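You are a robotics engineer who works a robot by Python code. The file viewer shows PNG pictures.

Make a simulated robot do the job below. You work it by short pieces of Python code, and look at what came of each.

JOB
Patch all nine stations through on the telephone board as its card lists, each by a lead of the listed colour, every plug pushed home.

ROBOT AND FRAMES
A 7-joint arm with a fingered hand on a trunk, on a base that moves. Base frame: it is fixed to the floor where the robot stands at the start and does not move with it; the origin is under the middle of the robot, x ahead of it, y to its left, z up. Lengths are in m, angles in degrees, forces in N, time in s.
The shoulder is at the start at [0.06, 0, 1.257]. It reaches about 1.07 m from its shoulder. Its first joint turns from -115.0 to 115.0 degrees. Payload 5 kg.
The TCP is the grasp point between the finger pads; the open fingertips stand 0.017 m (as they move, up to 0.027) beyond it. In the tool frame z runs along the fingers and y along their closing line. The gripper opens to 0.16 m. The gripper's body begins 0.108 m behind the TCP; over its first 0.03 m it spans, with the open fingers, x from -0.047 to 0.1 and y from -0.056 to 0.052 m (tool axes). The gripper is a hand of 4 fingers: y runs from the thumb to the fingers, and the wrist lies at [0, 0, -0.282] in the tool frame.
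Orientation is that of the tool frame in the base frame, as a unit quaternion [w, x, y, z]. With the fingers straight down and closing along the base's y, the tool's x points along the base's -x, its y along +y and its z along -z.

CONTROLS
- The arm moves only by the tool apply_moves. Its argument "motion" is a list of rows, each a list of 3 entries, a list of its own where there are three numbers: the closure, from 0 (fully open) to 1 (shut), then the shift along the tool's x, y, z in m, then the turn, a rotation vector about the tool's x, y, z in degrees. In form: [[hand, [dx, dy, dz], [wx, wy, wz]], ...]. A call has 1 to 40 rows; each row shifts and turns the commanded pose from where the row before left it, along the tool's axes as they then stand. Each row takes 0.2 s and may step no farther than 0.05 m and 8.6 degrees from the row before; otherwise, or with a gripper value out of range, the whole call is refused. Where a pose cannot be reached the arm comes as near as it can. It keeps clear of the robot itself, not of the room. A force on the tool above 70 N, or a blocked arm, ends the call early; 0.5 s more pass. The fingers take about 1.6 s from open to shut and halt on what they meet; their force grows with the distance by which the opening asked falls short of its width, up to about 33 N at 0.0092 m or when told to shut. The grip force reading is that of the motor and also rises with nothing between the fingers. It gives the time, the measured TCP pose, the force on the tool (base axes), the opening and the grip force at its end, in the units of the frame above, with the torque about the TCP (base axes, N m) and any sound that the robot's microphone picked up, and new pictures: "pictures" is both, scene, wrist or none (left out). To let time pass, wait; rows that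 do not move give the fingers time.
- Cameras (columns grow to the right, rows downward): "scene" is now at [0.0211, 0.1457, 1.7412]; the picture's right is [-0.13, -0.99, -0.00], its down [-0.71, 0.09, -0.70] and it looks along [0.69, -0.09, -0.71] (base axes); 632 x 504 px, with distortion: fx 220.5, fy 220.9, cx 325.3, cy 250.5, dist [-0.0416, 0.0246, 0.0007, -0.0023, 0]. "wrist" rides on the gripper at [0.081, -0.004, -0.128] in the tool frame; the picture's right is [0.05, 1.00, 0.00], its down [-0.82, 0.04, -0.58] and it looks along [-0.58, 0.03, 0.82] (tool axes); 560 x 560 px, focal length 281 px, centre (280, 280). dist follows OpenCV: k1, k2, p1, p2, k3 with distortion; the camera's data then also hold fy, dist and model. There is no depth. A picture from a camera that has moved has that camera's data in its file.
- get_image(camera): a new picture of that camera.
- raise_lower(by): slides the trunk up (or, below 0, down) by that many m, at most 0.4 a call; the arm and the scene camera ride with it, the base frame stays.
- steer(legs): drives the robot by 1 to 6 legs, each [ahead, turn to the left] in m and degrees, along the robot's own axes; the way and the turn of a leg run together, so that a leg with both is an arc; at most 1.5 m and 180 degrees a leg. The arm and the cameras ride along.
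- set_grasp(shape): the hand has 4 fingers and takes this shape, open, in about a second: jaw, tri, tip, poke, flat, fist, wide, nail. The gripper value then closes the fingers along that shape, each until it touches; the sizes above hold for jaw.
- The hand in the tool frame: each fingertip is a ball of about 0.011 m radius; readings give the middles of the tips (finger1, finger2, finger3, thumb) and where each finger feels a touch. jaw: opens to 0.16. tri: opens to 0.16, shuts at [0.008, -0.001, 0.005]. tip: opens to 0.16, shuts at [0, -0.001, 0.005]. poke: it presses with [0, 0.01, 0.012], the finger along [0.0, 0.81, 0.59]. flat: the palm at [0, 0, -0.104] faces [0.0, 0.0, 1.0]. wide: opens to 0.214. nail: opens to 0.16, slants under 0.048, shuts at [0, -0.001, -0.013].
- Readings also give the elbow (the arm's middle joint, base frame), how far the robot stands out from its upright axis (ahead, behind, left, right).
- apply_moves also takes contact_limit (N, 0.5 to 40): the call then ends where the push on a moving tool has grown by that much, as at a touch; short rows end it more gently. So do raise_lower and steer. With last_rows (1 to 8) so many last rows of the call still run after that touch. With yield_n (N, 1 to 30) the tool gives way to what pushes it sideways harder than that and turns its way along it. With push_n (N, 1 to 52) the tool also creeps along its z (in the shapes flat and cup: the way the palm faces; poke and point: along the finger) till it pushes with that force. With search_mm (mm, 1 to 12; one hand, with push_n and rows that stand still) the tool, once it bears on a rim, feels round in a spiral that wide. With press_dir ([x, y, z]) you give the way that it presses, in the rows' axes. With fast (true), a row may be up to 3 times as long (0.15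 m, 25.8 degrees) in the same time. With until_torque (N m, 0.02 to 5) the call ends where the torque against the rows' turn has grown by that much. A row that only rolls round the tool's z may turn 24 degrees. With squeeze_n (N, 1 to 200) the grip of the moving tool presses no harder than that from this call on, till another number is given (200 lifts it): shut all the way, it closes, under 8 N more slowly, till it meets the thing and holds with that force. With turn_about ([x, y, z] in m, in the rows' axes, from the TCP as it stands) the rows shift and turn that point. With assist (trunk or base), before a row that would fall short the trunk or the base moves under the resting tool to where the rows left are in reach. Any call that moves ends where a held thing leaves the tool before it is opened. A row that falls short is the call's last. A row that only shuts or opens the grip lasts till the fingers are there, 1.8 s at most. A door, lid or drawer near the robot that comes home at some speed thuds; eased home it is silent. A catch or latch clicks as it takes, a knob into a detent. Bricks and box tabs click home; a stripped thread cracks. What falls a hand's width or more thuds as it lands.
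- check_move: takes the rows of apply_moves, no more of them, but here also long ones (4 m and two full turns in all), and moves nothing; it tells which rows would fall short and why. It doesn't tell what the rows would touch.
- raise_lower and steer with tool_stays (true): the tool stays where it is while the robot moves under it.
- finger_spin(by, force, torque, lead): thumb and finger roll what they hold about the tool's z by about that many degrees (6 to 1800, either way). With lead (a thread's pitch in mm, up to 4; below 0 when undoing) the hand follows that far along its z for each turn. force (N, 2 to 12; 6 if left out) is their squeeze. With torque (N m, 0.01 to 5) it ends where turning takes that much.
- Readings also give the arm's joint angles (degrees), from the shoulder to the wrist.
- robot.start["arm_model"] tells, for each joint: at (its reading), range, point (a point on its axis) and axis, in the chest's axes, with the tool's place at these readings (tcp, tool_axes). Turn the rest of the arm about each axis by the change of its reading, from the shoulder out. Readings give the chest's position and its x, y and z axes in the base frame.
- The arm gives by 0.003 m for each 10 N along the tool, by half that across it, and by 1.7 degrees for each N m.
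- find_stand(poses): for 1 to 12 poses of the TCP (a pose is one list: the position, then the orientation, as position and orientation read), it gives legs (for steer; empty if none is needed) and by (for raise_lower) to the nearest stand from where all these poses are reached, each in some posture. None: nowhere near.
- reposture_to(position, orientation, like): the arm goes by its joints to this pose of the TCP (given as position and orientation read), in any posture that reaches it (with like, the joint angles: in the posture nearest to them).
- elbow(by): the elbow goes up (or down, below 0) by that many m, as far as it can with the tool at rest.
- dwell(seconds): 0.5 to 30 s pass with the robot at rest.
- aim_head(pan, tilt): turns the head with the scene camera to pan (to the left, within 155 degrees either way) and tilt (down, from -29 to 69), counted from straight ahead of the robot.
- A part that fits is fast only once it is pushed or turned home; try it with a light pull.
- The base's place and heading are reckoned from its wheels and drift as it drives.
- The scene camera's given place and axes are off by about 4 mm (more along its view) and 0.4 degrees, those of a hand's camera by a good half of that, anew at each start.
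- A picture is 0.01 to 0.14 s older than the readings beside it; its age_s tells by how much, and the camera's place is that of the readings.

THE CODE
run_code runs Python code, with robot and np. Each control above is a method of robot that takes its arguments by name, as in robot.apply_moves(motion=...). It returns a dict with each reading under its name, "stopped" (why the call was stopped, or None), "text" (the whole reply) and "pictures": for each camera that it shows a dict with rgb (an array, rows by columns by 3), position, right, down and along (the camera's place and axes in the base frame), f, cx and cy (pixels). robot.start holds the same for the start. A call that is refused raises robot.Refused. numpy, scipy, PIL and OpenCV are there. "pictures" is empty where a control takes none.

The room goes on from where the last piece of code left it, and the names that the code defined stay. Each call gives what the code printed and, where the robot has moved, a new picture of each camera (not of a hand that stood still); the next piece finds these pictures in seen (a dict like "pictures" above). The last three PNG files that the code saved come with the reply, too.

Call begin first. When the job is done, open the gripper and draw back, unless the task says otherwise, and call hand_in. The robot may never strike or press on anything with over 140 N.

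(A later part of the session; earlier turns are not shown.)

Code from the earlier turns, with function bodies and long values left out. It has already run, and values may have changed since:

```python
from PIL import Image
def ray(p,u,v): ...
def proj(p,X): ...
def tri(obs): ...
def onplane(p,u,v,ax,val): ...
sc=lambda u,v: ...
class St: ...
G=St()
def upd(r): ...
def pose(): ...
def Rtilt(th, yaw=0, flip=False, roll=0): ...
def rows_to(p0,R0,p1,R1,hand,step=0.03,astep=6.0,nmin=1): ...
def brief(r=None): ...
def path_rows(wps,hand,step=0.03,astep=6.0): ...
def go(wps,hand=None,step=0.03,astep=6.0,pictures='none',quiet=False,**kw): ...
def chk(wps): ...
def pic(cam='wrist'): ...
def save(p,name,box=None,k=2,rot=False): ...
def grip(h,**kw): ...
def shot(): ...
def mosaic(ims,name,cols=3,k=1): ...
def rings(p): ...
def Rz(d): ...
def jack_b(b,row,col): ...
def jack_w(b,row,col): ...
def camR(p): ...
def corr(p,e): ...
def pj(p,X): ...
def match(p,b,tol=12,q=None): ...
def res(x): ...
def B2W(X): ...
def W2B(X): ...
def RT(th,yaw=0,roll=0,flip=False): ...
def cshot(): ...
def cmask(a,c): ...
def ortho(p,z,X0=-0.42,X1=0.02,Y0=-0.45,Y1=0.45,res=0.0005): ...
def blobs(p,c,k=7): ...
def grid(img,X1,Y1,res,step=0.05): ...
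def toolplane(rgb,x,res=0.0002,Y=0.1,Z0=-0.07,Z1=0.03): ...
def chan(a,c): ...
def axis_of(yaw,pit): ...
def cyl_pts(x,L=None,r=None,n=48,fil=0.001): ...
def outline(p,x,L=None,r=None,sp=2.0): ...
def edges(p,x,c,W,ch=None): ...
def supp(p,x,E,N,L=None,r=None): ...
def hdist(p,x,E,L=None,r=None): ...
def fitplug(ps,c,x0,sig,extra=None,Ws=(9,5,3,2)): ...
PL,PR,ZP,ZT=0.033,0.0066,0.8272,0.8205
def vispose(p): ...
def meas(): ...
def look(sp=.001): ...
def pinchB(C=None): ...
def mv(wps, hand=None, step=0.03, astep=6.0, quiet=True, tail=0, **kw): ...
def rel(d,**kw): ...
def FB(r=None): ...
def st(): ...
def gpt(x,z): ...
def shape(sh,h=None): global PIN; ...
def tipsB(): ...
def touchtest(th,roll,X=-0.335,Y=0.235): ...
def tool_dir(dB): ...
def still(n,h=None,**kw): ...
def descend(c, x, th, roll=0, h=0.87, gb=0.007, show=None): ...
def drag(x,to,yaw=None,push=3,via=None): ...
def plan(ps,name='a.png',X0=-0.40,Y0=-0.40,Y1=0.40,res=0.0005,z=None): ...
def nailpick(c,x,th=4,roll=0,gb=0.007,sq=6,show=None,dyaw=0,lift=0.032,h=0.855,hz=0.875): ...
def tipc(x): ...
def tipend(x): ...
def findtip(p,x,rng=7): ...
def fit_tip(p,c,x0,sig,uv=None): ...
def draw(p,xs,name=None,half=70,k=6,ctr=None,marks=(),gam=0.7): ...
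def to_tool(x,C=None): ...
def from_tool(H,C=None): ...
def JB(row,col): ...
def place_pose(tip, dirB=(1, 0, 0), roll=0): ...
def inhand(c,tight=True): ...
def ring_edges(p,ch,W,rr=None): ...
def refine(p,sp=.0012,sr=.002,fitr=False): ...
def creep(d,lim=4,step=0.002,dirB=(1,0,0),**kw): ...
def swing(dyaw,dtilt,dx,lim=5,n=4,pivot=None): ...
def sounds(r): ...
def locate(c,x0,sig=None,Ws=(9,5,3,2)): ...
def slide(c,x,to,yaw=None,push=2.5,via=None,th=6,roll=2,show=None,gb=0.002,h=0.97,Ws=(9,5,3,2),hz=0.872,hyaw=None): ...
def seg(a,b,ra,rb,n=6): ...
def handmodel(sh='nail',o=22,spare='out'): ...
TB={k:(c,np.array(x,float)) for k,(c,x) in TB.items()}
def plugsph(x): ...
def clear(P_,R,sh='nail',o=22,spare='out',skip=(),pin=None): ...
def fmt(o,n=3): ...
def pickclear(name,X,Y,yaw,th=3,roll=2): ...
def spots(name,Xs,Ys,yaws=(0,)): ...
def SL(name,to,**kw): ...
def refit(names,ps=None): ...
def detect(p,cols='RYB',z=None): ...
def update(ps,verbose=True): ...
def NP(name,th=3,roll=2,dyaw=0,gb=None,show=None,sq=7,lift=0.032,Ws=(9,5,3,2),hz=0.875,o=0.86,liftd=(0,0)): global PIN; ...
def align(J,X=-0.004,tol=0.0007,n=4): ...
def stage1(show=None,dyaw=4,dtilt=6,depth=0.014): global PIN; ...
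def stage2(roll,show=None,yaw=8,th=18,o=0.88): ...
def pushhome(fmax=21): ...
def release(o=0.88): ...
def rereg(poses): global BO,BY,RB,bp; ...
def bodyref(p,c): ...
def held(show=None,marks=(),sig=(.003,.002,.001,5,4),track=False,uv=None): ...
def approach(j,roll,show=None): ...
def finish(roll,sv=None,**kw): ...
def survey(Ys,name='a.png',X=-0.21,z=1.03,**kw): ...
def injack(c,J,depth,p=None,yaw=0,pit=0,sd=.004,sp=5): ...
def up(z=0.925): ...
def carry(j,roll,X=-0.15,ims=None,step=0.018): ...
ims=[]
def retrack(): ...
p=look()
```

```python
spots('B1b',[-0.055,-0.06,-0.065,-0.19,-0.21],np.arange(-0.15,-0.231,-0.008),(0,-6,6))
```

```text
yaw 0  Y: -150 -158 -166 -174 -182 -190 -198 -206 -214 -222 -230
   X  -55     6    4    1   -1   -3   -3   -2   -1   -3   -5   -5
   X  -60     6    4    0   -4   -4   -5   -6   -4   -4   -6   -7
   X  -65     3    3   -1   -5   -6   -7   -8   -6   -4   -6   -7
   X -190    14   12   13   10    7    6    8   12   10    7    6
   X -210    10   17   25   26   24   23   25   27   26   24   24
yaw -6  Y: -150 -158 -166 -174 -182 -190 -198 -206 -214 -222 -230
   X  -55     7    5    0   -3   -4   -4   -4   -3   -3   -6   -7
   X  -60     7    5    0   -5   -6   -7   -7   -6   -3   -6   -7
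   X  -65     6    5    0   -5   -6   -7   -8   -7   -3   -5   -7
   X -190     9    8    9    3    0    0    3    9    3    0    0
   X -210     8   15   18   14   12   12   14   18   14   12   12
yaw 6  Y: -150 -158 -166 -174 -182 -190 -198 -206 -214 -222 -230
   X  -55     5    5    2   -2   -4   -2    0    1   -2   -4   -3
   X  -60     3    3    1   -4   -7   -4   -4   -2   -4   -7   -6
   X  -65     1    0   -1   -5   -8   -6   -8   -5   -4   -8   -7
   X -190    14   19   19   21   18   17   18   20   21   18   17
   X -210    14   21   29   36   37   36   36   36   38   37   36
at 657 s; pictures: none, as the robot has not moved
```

```python
mv([([-0.17,-0.15,0.94],RT(6,6))],hand=0.6,step=0.035)
ims=[]
SL('B1a',[-0.055,-0.149],yaw=0,roll=3,show=ims,gb=0.0)
mv([([-0.11,-0.14,0.92],RT(0,0))],hand=0.0,tail=1);update([look()])
print(fmt(pickclear('B1a',*TB['B1a'][1][[0,1,3]])))
mosaic(ims,'b.png',cols=2)
```

```text
plug [-0.1321 -0.1477  0.8272  8.2798  0.0503] 60 0.01 rings 3
t 665.2 pinch [-0.131  -0.1482  0.8368] meas [-0.131  -0.1482  0.8368] F [-0.6 -0.2  1.1] op 0.0059 ff 0.0 stop stopped in row 9: the force on the tool changed by as much as was asked; the commanded pose now lies on the row's line, as far along as the tool got {'touch': [None, [-0.0001, 0.0062, 0.0122], None, [0.0008, -0.0044, 0.0113]]}
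t 669.6 pinch [-0.0546 -0.1497  0.8358] meas [-0.0546 -0.1497  0.8358] F [-0.4  0.6  2.9] op 0.0043 ff 0.0 stop None {'touch': [None, [0.0008, 0.0072, 0.0111], None, [0.001, -0.0064, 0.0107]]}
now [-0.0562 -0.1509  0.8272 -0.9171  0.0405] 60 0.2
B1b -> [-0.117 -0.192 16.688]
seen ['B1a', 'B1b', 'B2a', 'B2b', 'B3a', 'B3b', 'Y3a', 'Y3b']
[(-4, 'thumb', 'B1b'), (6, 'f1', 'Y3a'), (11, 'f3', '(0, 5)')]
at 673 s; pictures: scene, wrist, b.png
```

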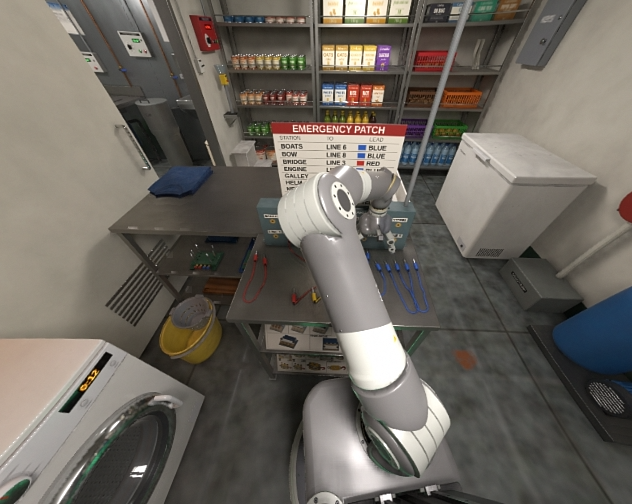

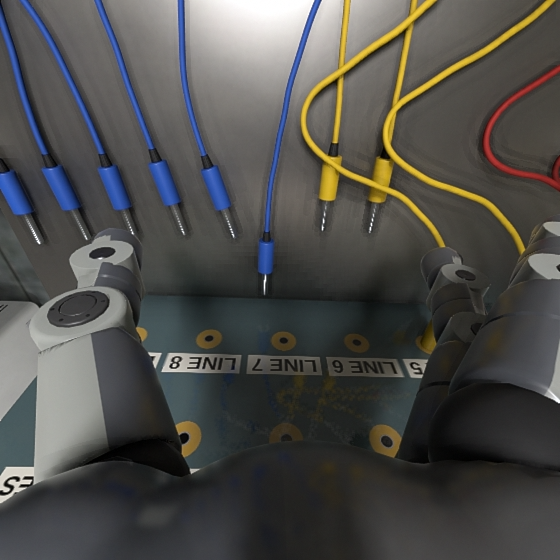

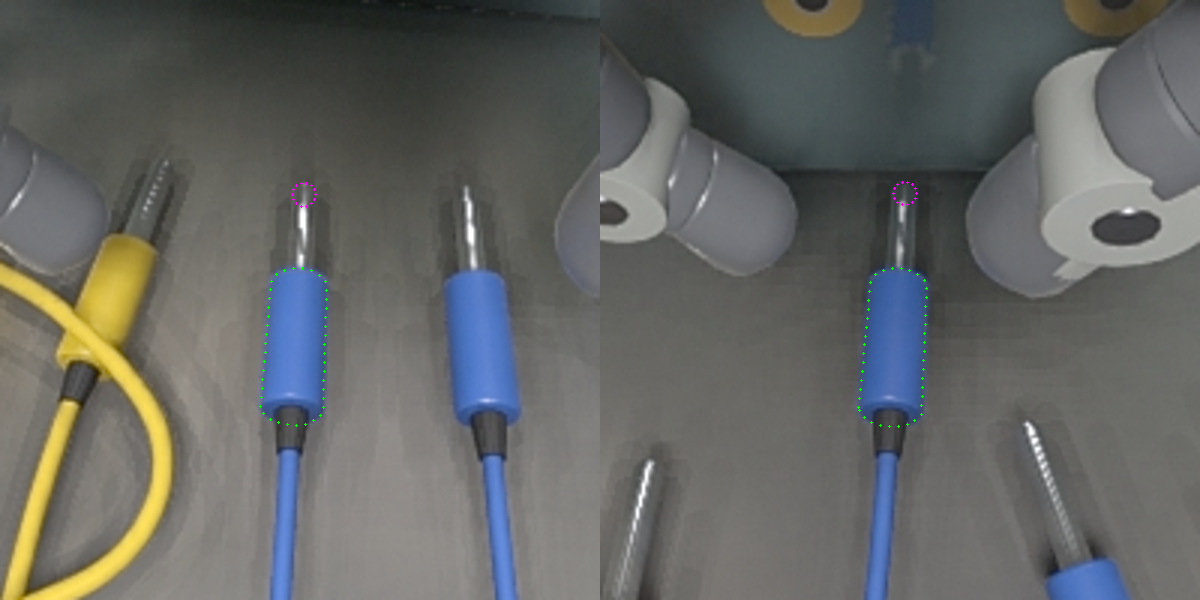

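```python
SL('B1b',[-0.146,-0.194],yaw=8,roll=3,gb=0.0)
mv([([-0.11,-0.15,0.92],RT(0,0))],hand=0.0,tail=1);update([look()])
cl=pickclear('B1a',*TB['B1a'][1][[0,1,3]]);print(fmt(cl))
ims=[]
if cl[0][0]>0.001 and NP('B1a',show=ims,liftd=(-0.008,-0.006)):
    held(ims)
mosaic(ims,'a.png',cols=2) if ims else None
```

```text
plug [-0.1172 -0.1915  0.8272 16.5725  0.0362] 59 0.02 rings 4
t 678.4 pinch [-0.1173 -0.1913  0.8378] meas [-0.1173 -0.1913  0.8378] F [0.7 0.6 2. ] op 0.0042 ff 0.2 stop stopped in row 9: the force on the tool changed by as much as was asked; the commanded pose now lies on the row's line, as far along as the tool got {'touch': [None, [0.0003, 0.006, 0.0118], None, [0.0018, -0.0057, 0.0127]]}
t 680.7 pinch [-0.1447 -0.1938  0.8371] meas [-0.1447 -0.1938  0.8371] F [0.5 1.5 3.7] op 0.0044 ff 0.1 stop None {'touch': [None, [0.0001, 0.006, 0.0115], None, [0.0012, -0.0061, 0.011]]}
now [-0.1377 -0.1987  0.8272 22.6103  0.0349] 58 0.24
seen ['B1a', 'B1b', 'B2a', 'B2b', 'B3a', 'B3b', 'Y3a', 'Y3b']
[(6, 'f1', 'Y3a'), (11, 'finger', 'Y3b'), (11, 'f3', '(0, 5)')]
plug [-0.0562 -0.1508  0.8273 -0.7795  0.0366] 59 0.19 rings 3
t 691.1 pinch [-0.0663 -0.1492  0.8315] meas [-0.0663 -0.1492  0.8315] F [-0.8 -0.3  1.6] op 0.0223 ff 0.0 stop stopped in row 9: the force on the tool changed by as much as was asked; the commanded pose now lies on the row's line, as far along as the tool got {'touch': [None, None, None, [0.0003, -0.0244, -0.0008]]}
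t 692.2 pinch [-0.0663 -0.1496  0.8311] meas [-0.0663 -0.1496  0.8311] F [-0.1 -0.3  2.9] op 0.0223 ff 0.1 stop None {'touch': [None, None, None, [0.0009, -0.0229, -0.002]]}
t 693.4 pinch [-0.0672 -0.1494  0.8302] meas [-0.0672 -0.1494  0.8302] F [-1.3  0.1  2.2] op 0.0103 ff 7.3 stop None {'touch': [[0.0304, 0.1167, 0.0009], [-0.0006, 0.0054, -0.0117], None, [-0.0002, -0.0122, -0.0083]]}
t 694.7 pinch [-0.0752 -0.1554  0.8622] meas [-0.0749 -0.1565  0.8624] F [ 0.2 -0.1  0.1] op 0.0076 ff 6.6 stop None {'touch': [None, [-0.0011, 0.0045, -0.0098], None, [0.0003, -0.0081, -0.01]]}
in hand [-0.066  -0.1583  0.8597 -0.55   -1.0927] n 48 0.23 q 1.96 rings 1 H [-0.0088 -0.0028 -0.0089] [-0.997  0.004  0.074] op 0.0076
at 695 s; pictures: scene, wrist, a.png
```

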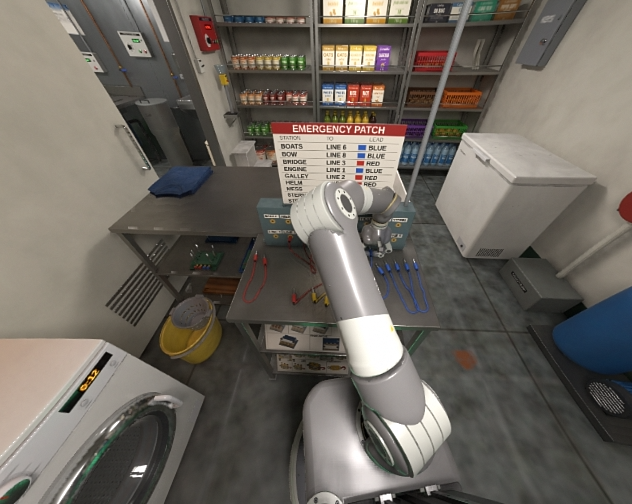

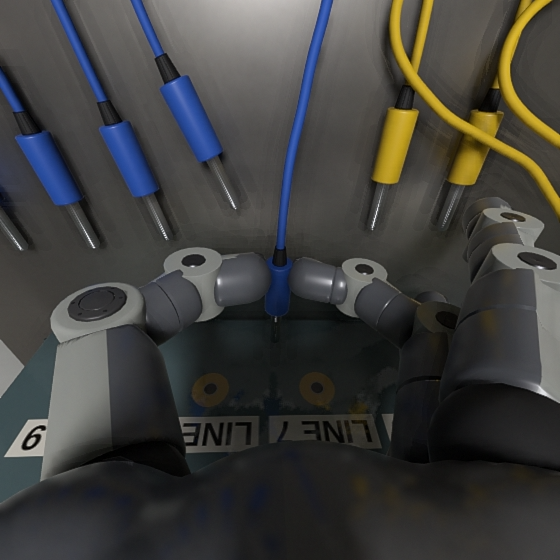

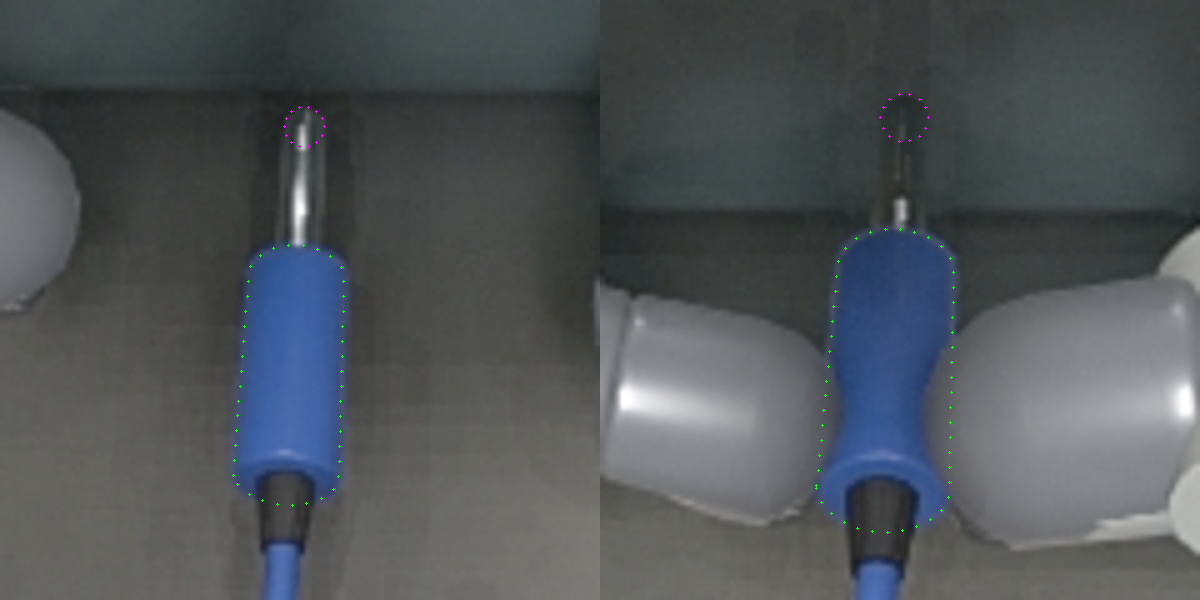

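```python
ims=[]
mv([([-0.11,-0.17,0.94],None),([-0.17,-0.18,1.06],None)],step=0.015,quiet=False,tail=1);ims.append(look()['rgb'][::-1,::-1])
r=upd(robot.raise_lower(by=0.16,tool_stays=True));G.C=meas();st()
mv([([-0.19,-0.18,1.17],None)],step=0.015,quiet=False,tail=1);ims.append(look()['rgb'][::-1,::-1])
mosaic(ims,'a.png',cols=2,k=1.5);print(G.r['joint angles'])
```

```text
t 698.2 pinch [-0.17 -0.18  1.06] meas [-0.1677 -0.1784  1.0603] F [0.5 0.2 0.1] op 0.0073 ff 6.4 stop None {'touch': [None, [-0.0002, 0.0044, -0.0102], None, [0.0003, -0.0078, -0.0091]]}
t 701.9 pinch [-0.1685 -0.1783  1.0591] meas [-0.1685 -0.1783  1.0591] F [-0.2 -0.2  0.1] op 0.0067 ff 7.1 stop None {'touch': [None, [0.0003, 0.0047, -0.0097], None, [0.0006, -0.0079, -0.01]]}
t 704.2 pinch [-0.19 -0.18  1.17] meas [-0.1912 -0.1819  1.1708] F [ 0.3 -0.  -0.6] op 0.0071 ff 6.9 stop None {'touch': [None, [0.0005, 0.0046, -0.01], None, [0.0003, -0.0086, -0.0092]]}
[-46.6, 27.2, -79.3, 109.9, -125.2, -77.8, 78.0]
at 704 s; pictures: scene, wrist, a.png
```

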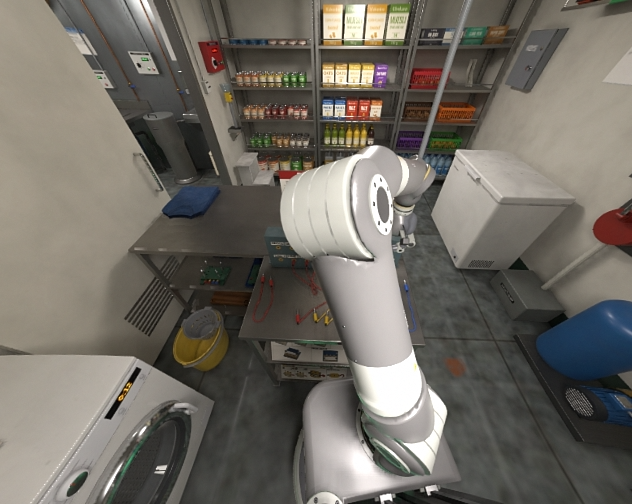

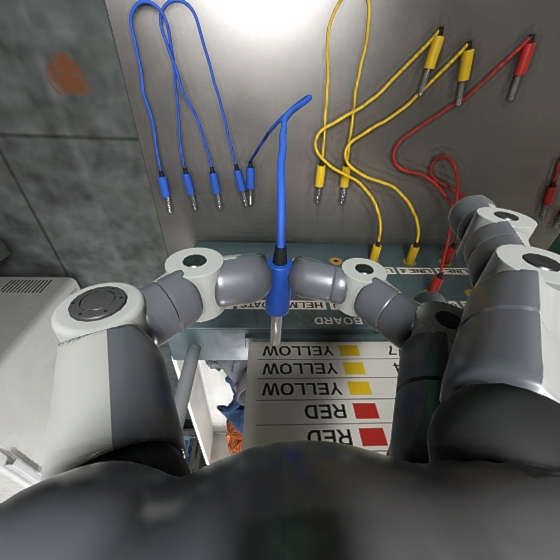

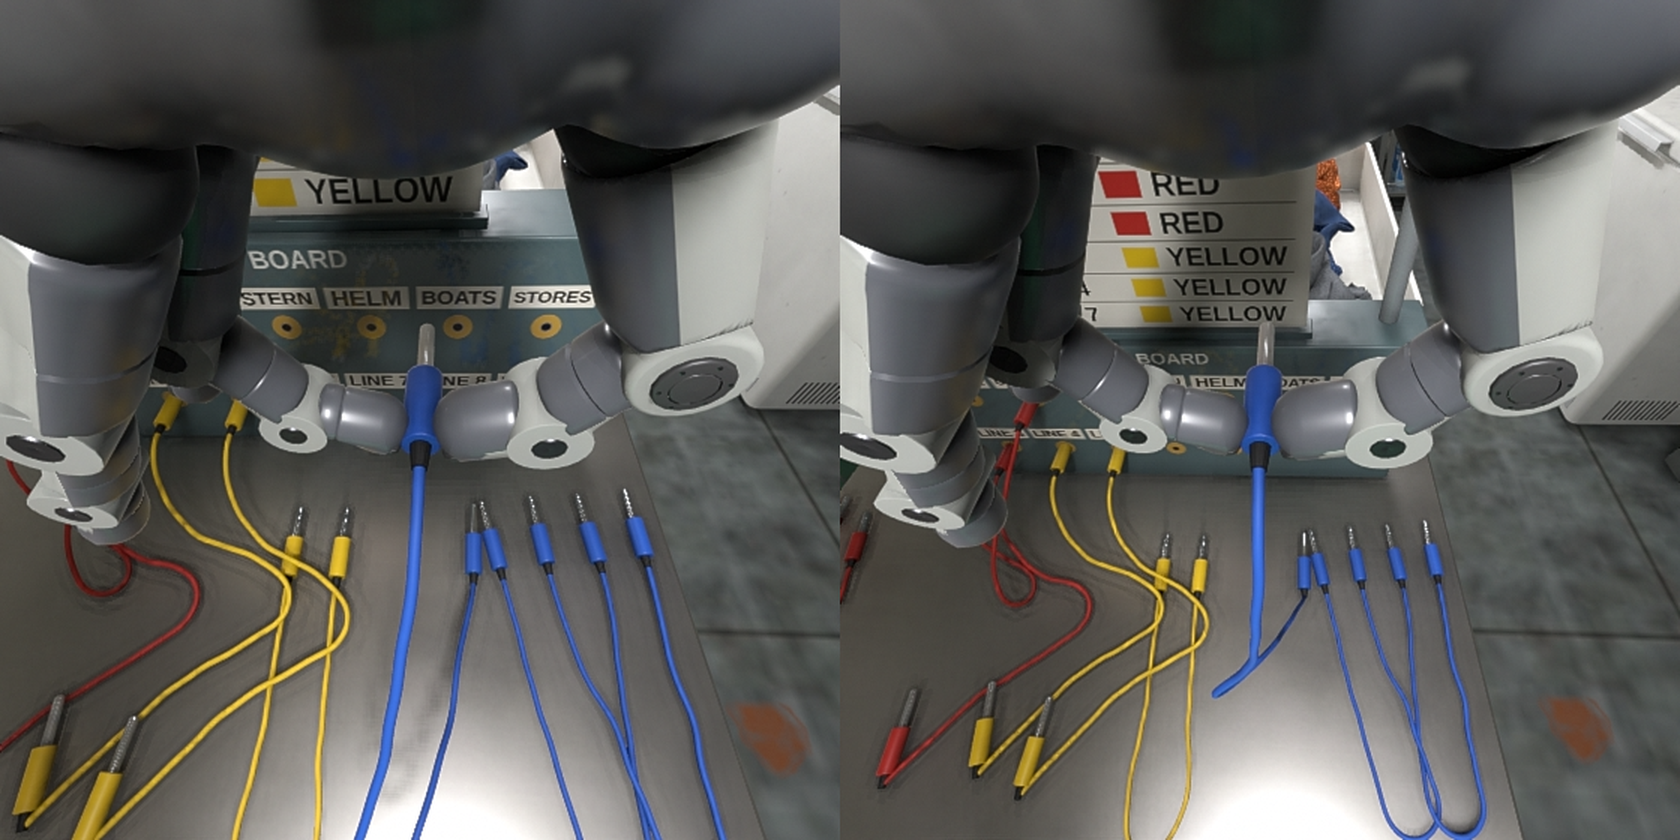

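```python
ims=[]
mv([([-0.15,-0.19,1.27],None)],step=0.012,quiet=False,tail=1);ims.append(look()['rgb'][::-1,::-1])
mv([([-0.17,-0.185,1.37],None)],step=0.010,quiet=False,tail=3);ims.append(look()['rgb'][::-1,::-1])
mosaic(ims,'a.png',cols=2,k=1.5);print(G.r['joint angles'])
```

```text
t 706.8 pinch [-0.15 -0.19  1.27] meas [-0.1489 -0.1888  1.2712] F [ 1.   0.8 -0.1] op 0.0071 ff 7.1 stop None {'touch': [None, [-0.0002, 0.0047, -0.0102], None, [0.0012, -0.0079, -0.0102]]}
t 710.4 pinch [-0.17  -0.185  1.37 ] meas [-0.17   -0.184   1.3686] F [-0.6  0.1 -0.2] op 0.0065 ff 6.8 stop None {'touch': [None, [-0.0003, 0.0058, -0.0097], None, [-0.0002, -0.0089, -0.0102]]}
[-41.9, 20.2, -78.5, 82.2, -120.9, -111.4, 102.7]
at 711 s; pictures: scene, wrist, a.png
```

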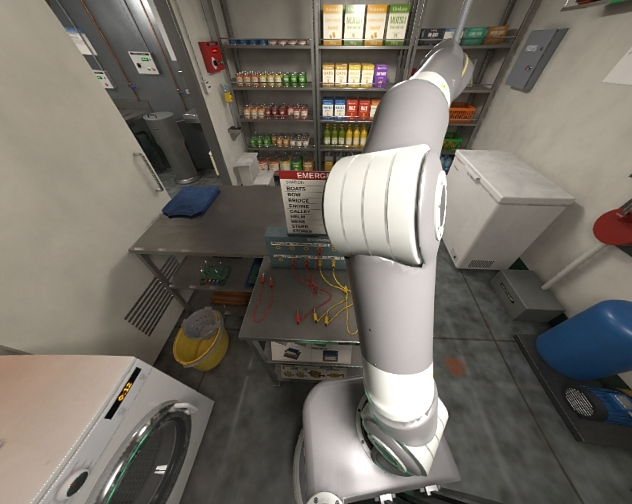

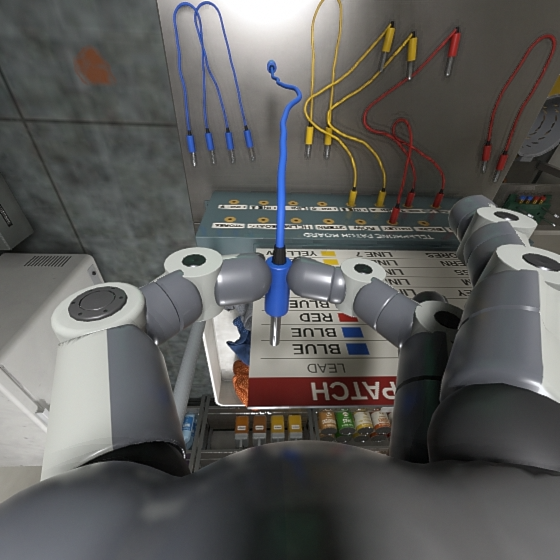

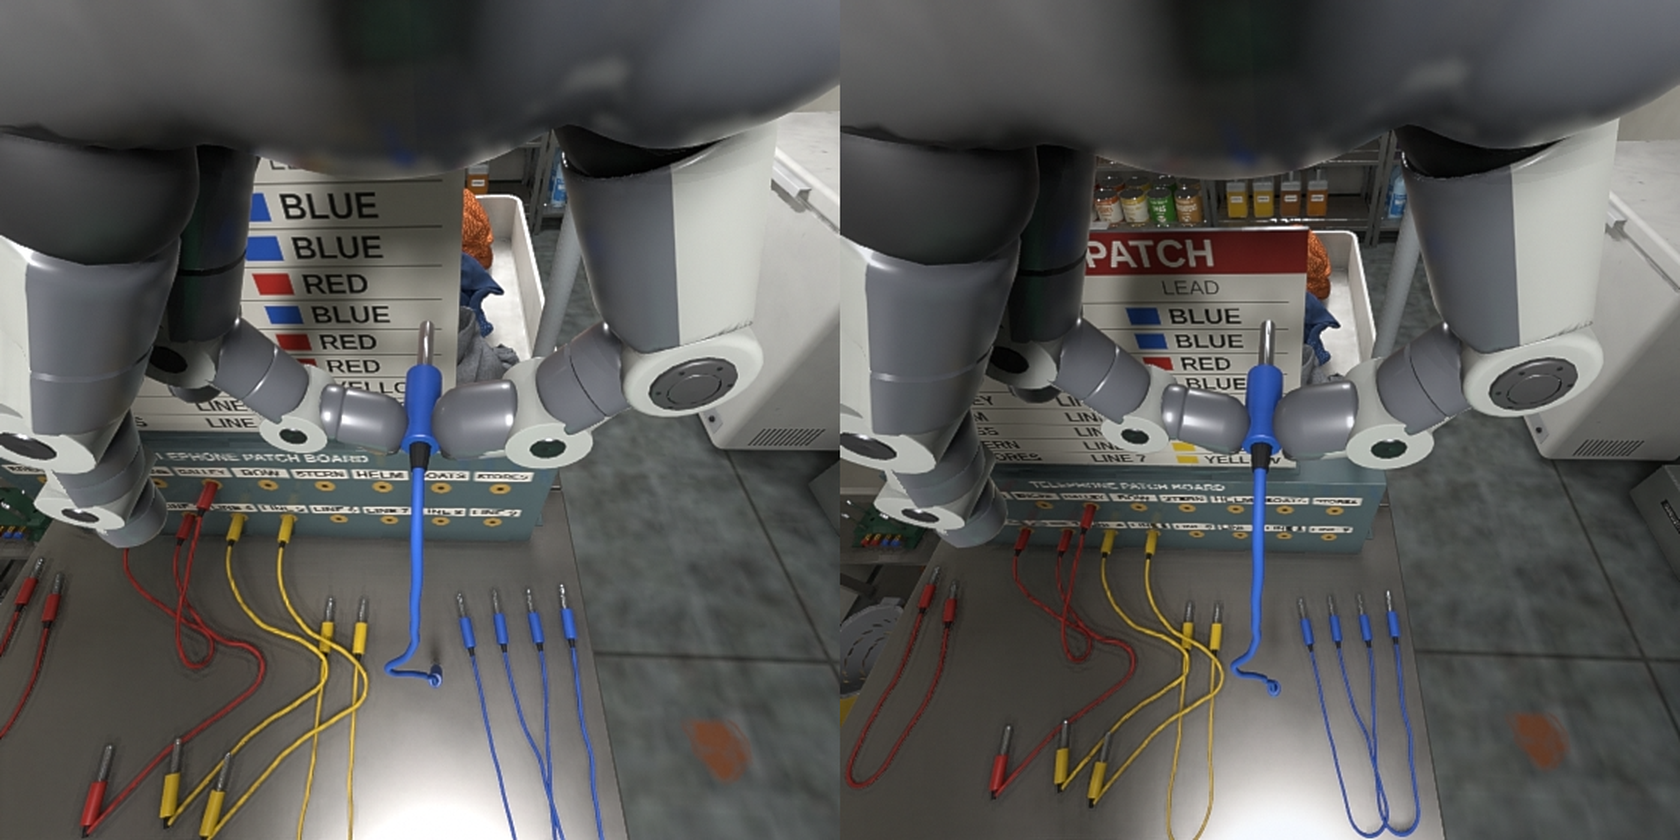

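```python
print(W2B(onplane(G.p,271,66,2,0.97)),pinchB())
mv([([-0.195,0.255,1.37],None)],step=0.014,quiet=False,tail=6);print(G.r['joint angles'])
mv([([-0.195,0.255,1.285],None)],step=0.012,quiet=False,tail=6)
p=look();save(p,'a.png',box=(140,0,420,280),k=4,rot=True)
```

```text
[-0.2454 -0.1866  0.97  ] [-0.1707 -0.184   1.3698]
t 720.0 pinch [-0.195  0.255  1.37 ] meas [-0.1957  0.2539  1.3696] F [ 0.1  0.3 -0.6] op 0.0056 ff 6.6 stop None {'touch': [None, [0.0003, 0.0057, -0.0082], None, [-0.0002, -0.0076, -0.0093]]}
[-61.3, 35.8, -62.5, 57.3, -105.1, -122.1, 154.8]
t 723.2 pinch [-0.195  0.255  1.285] meas [-0.1972  0.2545  1.2843] F [ 0.3  0.2 -0.6] op 0.0056 ff 7.1 stop None {'touch': [None, [0.0002, 0.0043, -0.0089], None, [-0.0004, -0.0075, -0.0103]]}
at 724 s; pictures: scene, wrist, a.png
```

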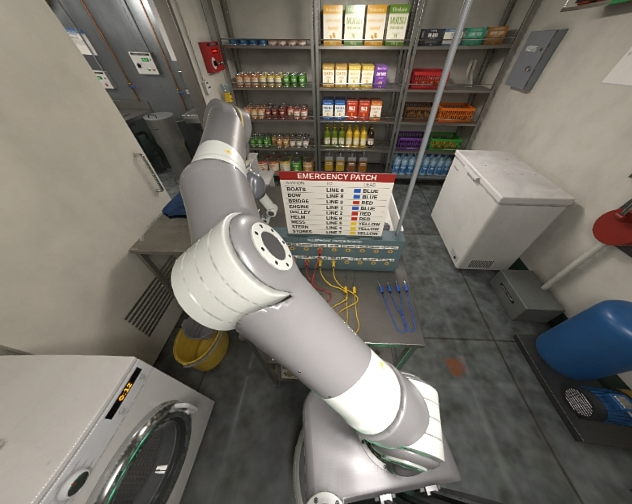

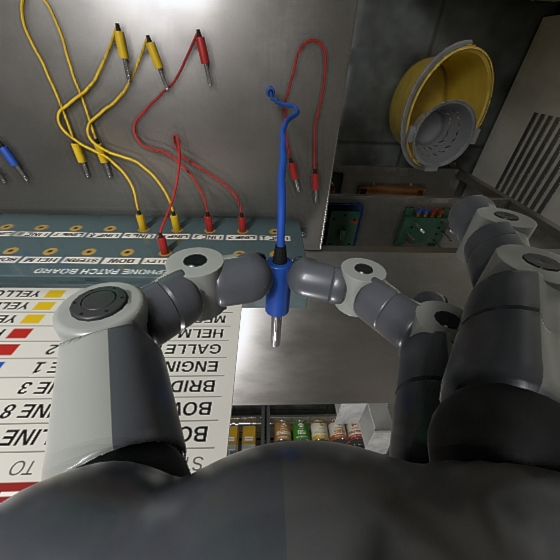

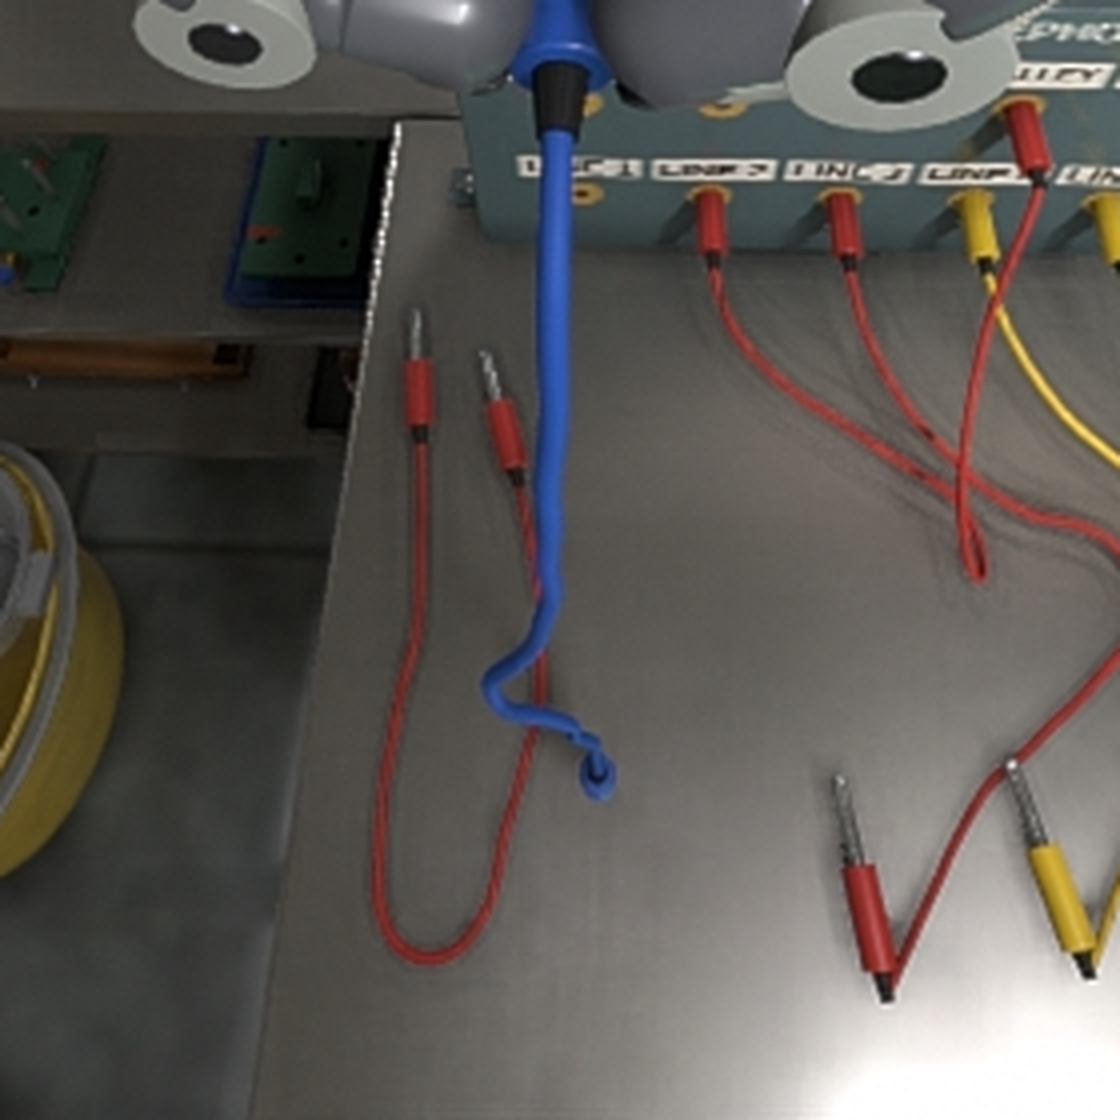

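```python
ims=[]
mv([([-0.195,0.26,1.25],None)],step=0.01,tail=2);ims.append(look()['rgb'][::-1,::-1][280:])
mv([([-0.195,0.21,1.225],None),([-0.195,0.16,1.17],None)],step=0.01,tail=2,quiet=False);ims.append(look()['rgb'][::-1,::-1][280:])
mosaic(ims,'a.png',cols=1,k=2.2)
```

```text
t 730.7 pinch [-0.195  0.16   1.17 ] meas [-0.1949  0.1599  1.1691] F [ 0.  -0.3 -0.4] op 0.0056 ff 7.1 stop None {'touch': [None, [-0.0003, 0.005, -0.0096], None, [-0.0002, -0.0086, -0.0091]]}
at 731 s; pictures: scene, wrist, a.png
```

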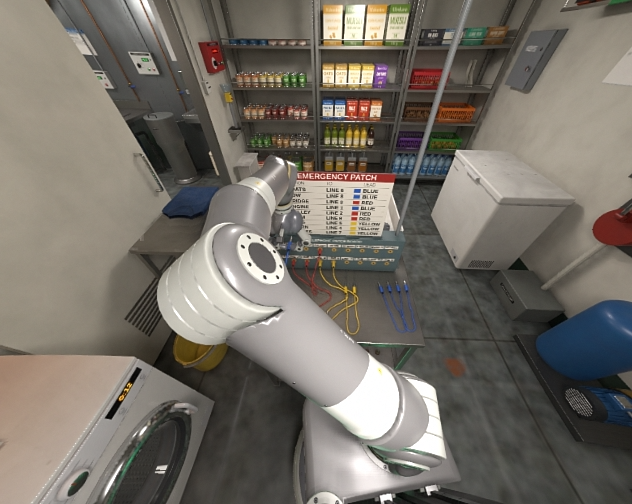

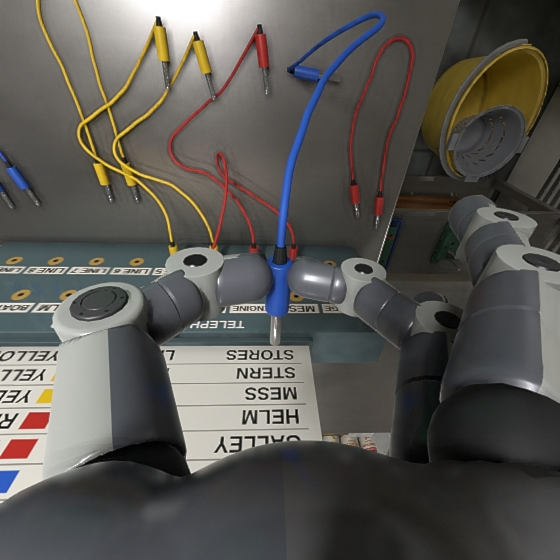

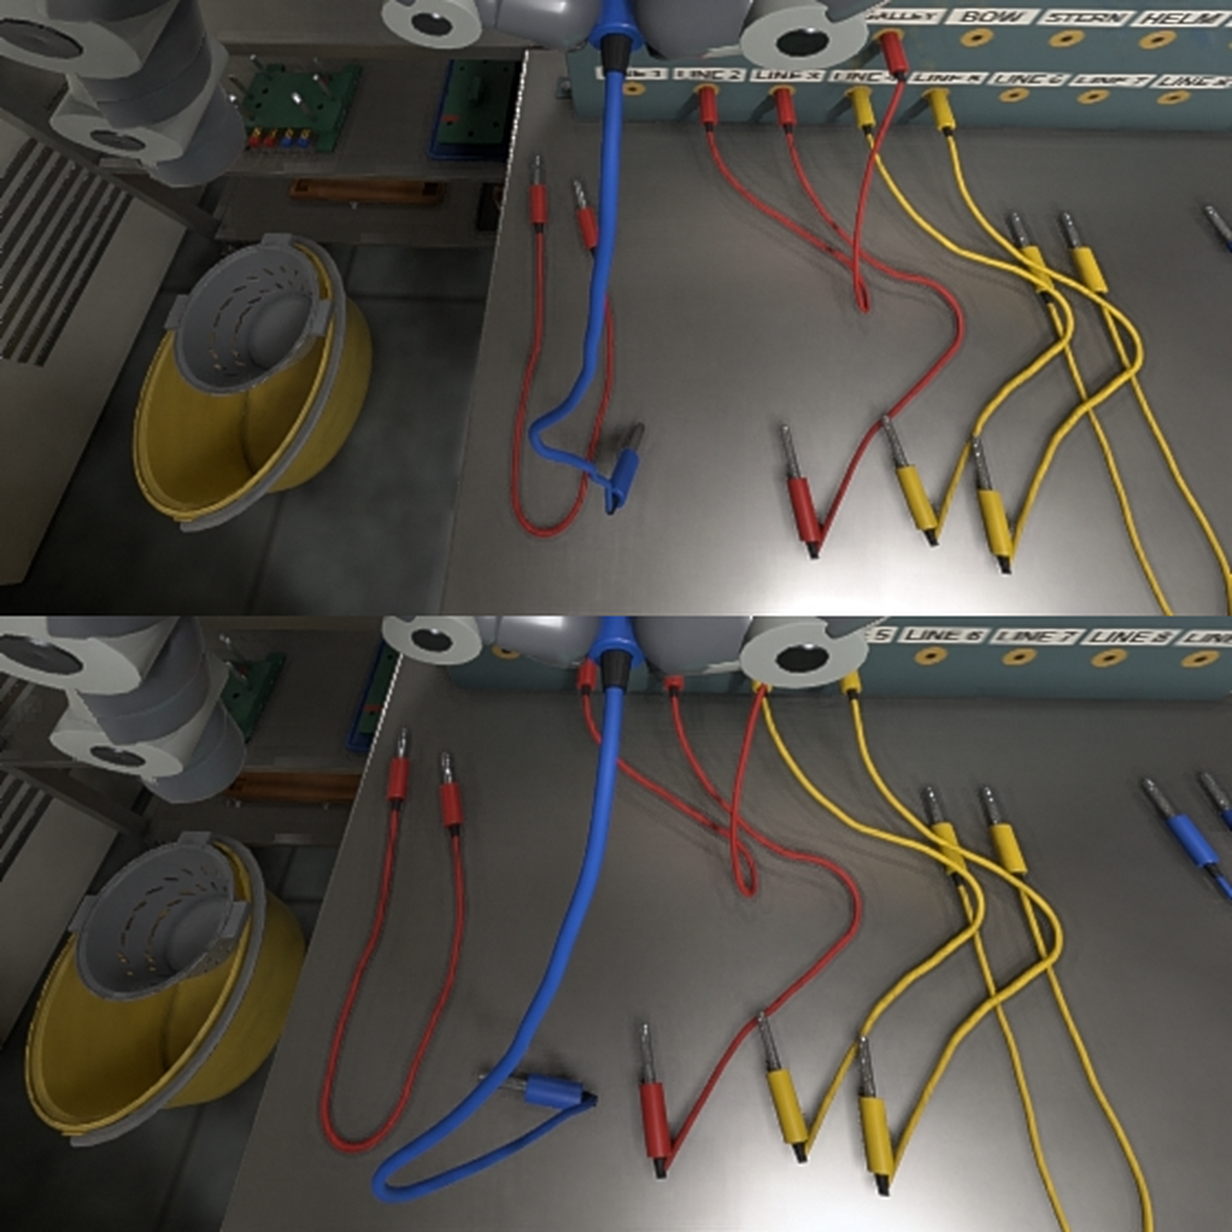

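```python
ims=[]
mv([([-0.11,0.135,1.08],None),([-0.105,0.132,0.985],None)],step=0.012,tail=2,quiet=False)
held(ims,track=True)
approach((1,3),-6,ims)
mosaic(ims,'a.png',cols=3);print(G.r['joint angles'])
```

```text
t 737.7 pinch [-0.105  0.132  0.985] meas [-0.1046  0.1299  0.9846] F [-0.  -0.1 -0.5] op 0.0056 ff 6.1 stop None {'touch': [None, [-0.0004, 0.0042, -0.0087], None, [0.0, -0.0072, -0.0101]]}
body shift px [ 0.1 -0.4  0.1  0.2] n 45
body shift px [ 0.2 -0.2 -0.2  0.2] n 45
tip [-0.0052  0.1331  0.9647] J [0.     0.1322 0.9646] rings 7 135
[-49.7, 65.4, -59.2, 78.4, -107.9, -75.2, 108.7]
at 741 s; pictures: scene, wrist, a.png
```

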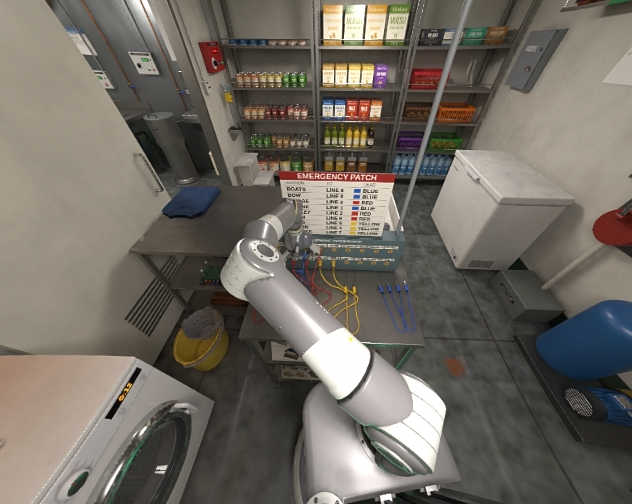

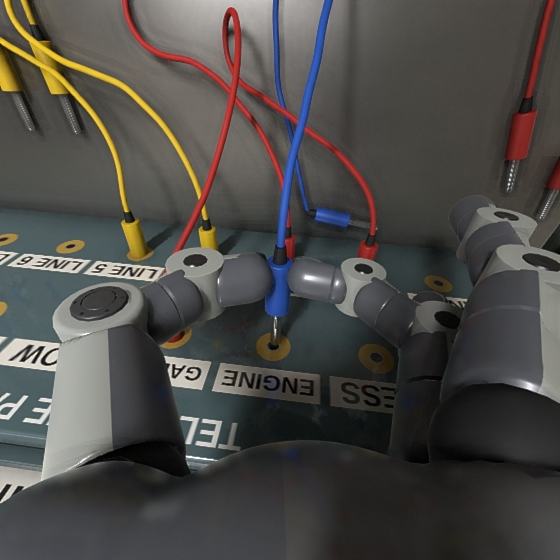

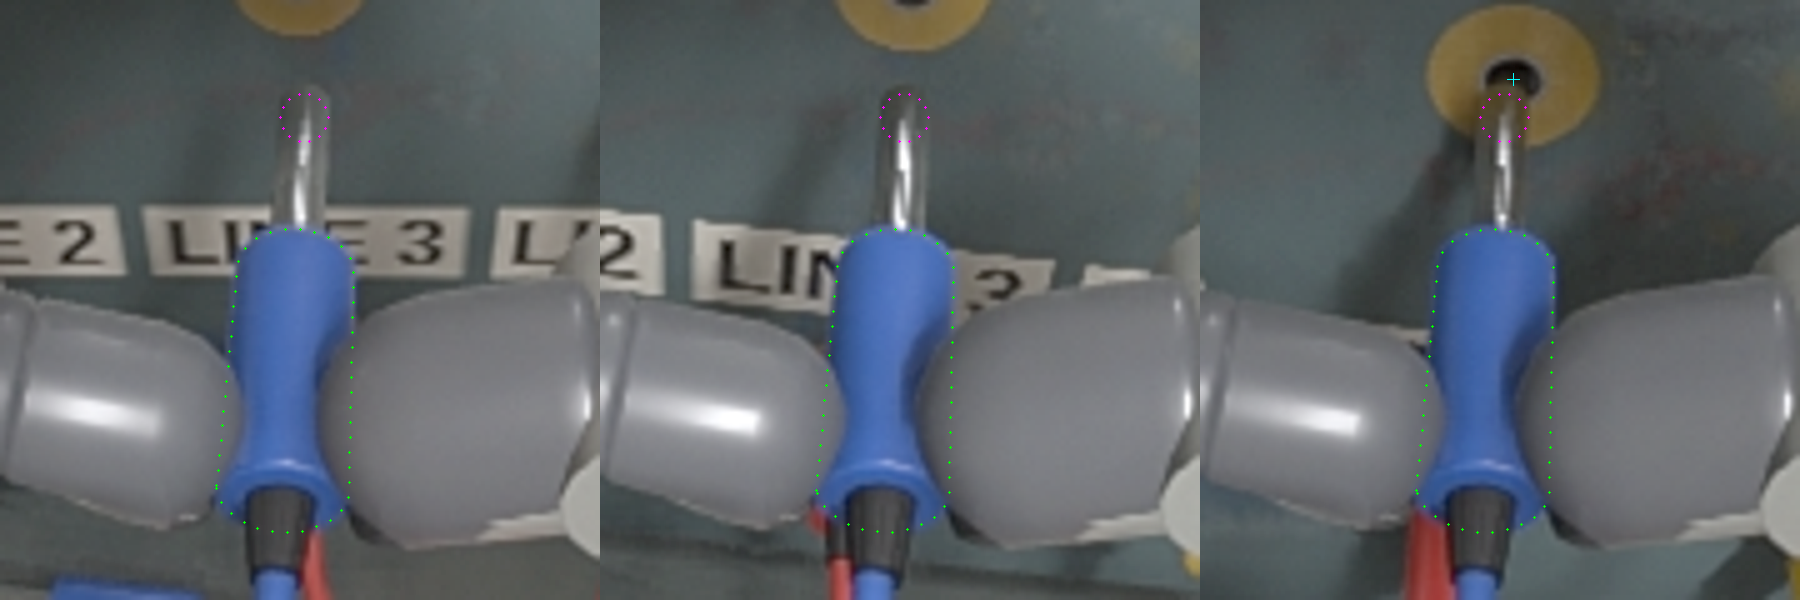

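```python
ims=[]
mv([([-0.12,0.14,0.99],RT(4,0,0)),([-0.27,0.2,1.06],None)],step=0.012,tail=2,quiet=False);ims.append(look()['rgb'][::-1,::-1][150:])
mv([([-0.36,0.24,1.08],None)],step=0.010,tail=2,quiet=False);ims.append(look()['rgb'][::-1,::-1][150:])
print(G.r['joint angles'])
mosaic(ims,'a.png',cols=2,k=1.6)
```

```text
t 745.3 pinch [-0.27  0.2   1.06] meas [-0.2698  0.199   1.0617] F [ 0.1 -0.2 -0.4] op 0.0056 ff 6.9 stop None {'touch': [None, [0.0002, 0.0044, -0.0088], None, [-0.0001, -0.0074, -0.0105]]}
t 748.2 pinch [-0.36  0.24  1.08] meas [-0.361   0.2404  1.0803] F [ 0.2 -0.5 -0.2] op 0.0056 ff 7.4 stop None {'touch': [None, [0.0008, 0.0061, -0.0086], None, [-0.0002, -0.007, -0.0097]]}
[-101.4, 41.9, -77.0, 114.9, -115.3, -70.2, 123.1]
at 749 s; pictures: scene, wrist, a.png
```

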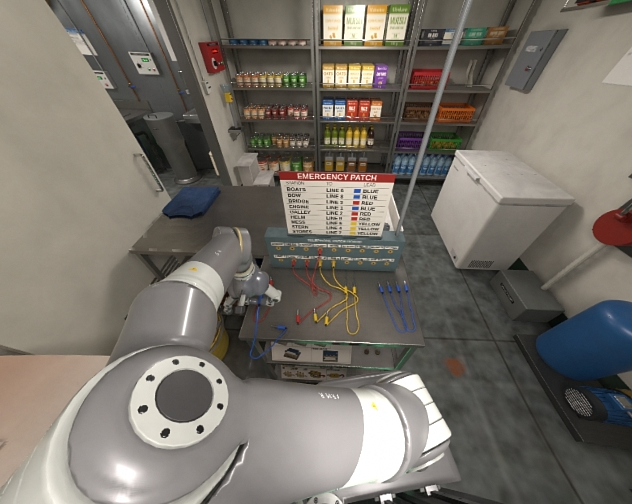

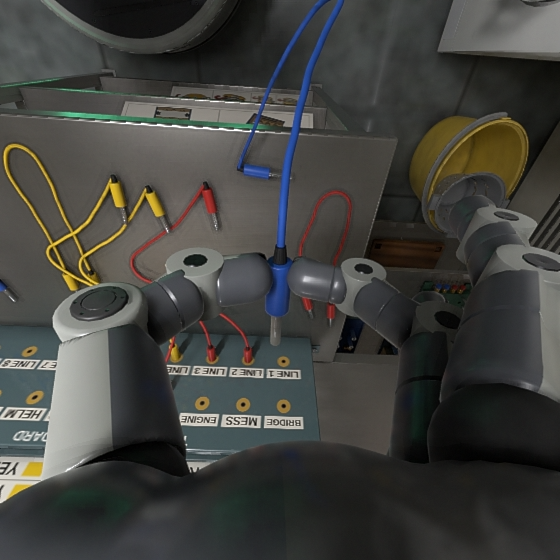

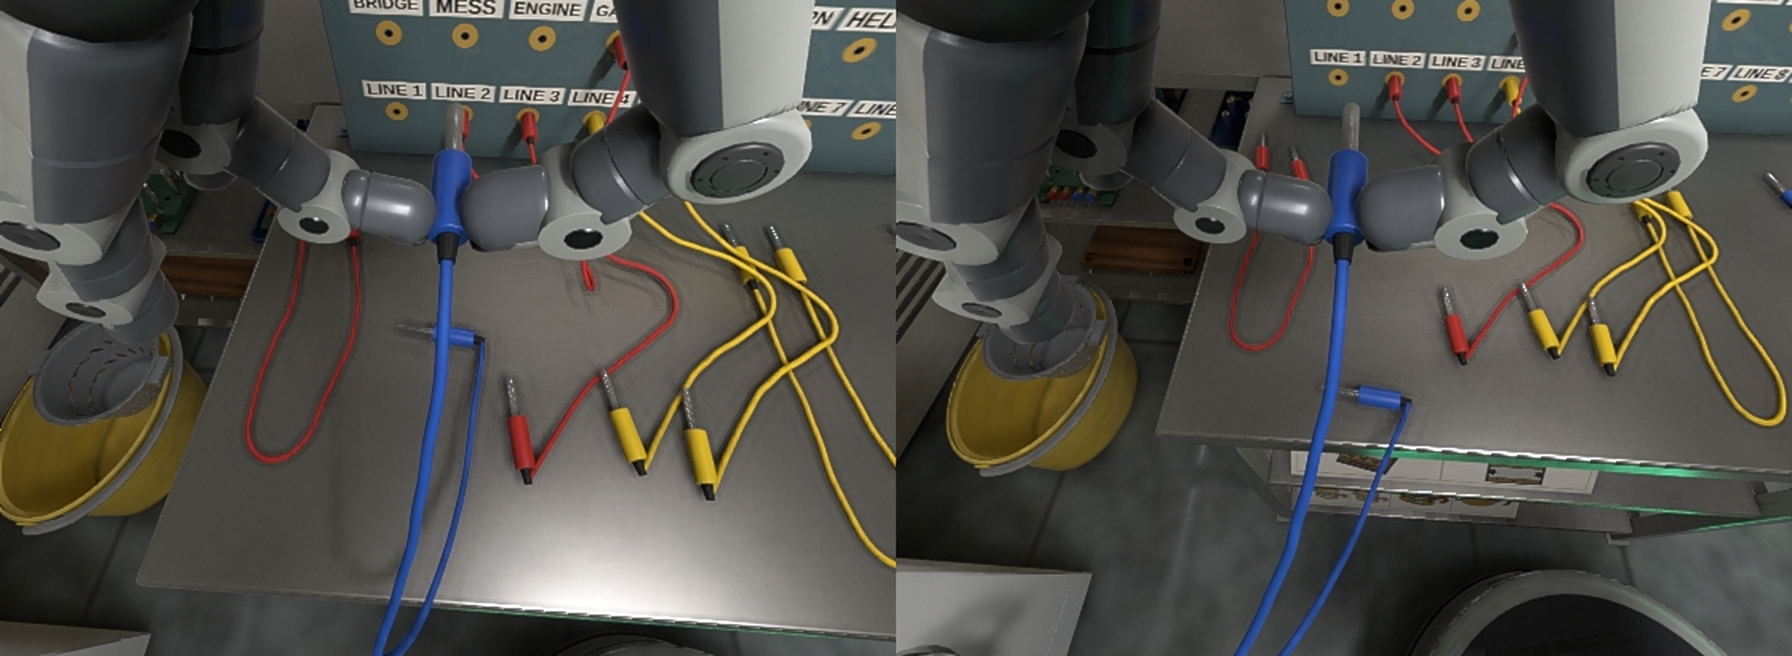

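```python
ims=[]
mv([([-0.25,0.235,1.16],None),([-0.17,0.225,1.29],None)],step=0.012,tail=8,quiet=False);ims.append(look()['rgb'][::-1,::-1][250:])
mv([([-0.18,0.225,1.255],None)],step=0.008,tail=2);ims.append(look()['rgb'][::-1,::-1][250:])
mv([([-0.205,0.228,1.22],None),([-0.21,0.235,1.18],None)],step=0.008,tail=2,quiet=False);ims.append(look()['rgb'][::-1,::-1][250:])
mosaic(ims,'a.png',cols=2,k=1.6)
```

```text
t 756.2 pinch [-0.17   0.225  1.29 ] meas [-0.1693  0.2237  1.2902] F [ 0.  -0.2 -0.2] op 0.0056 ff 6.5 stop None {'touch': [None, [-0.0005, 0.0057, -0.01], None, [0.0001, -0.007, -0.0099]]}
t 762.4 pinch [-0.21   0.235  1.18 ] meas [-0.2108  0.2334  1.1794] F [-0.4 -0.  -0.7] op 0.0056 ff 6.3 stop None {'touch': [None, [-0.0003, 0.0051, -0.0084], None, [0.0001, -0.0074, -0.0097]]}
at 763 s; pictures: scene, wrist, a.png
```

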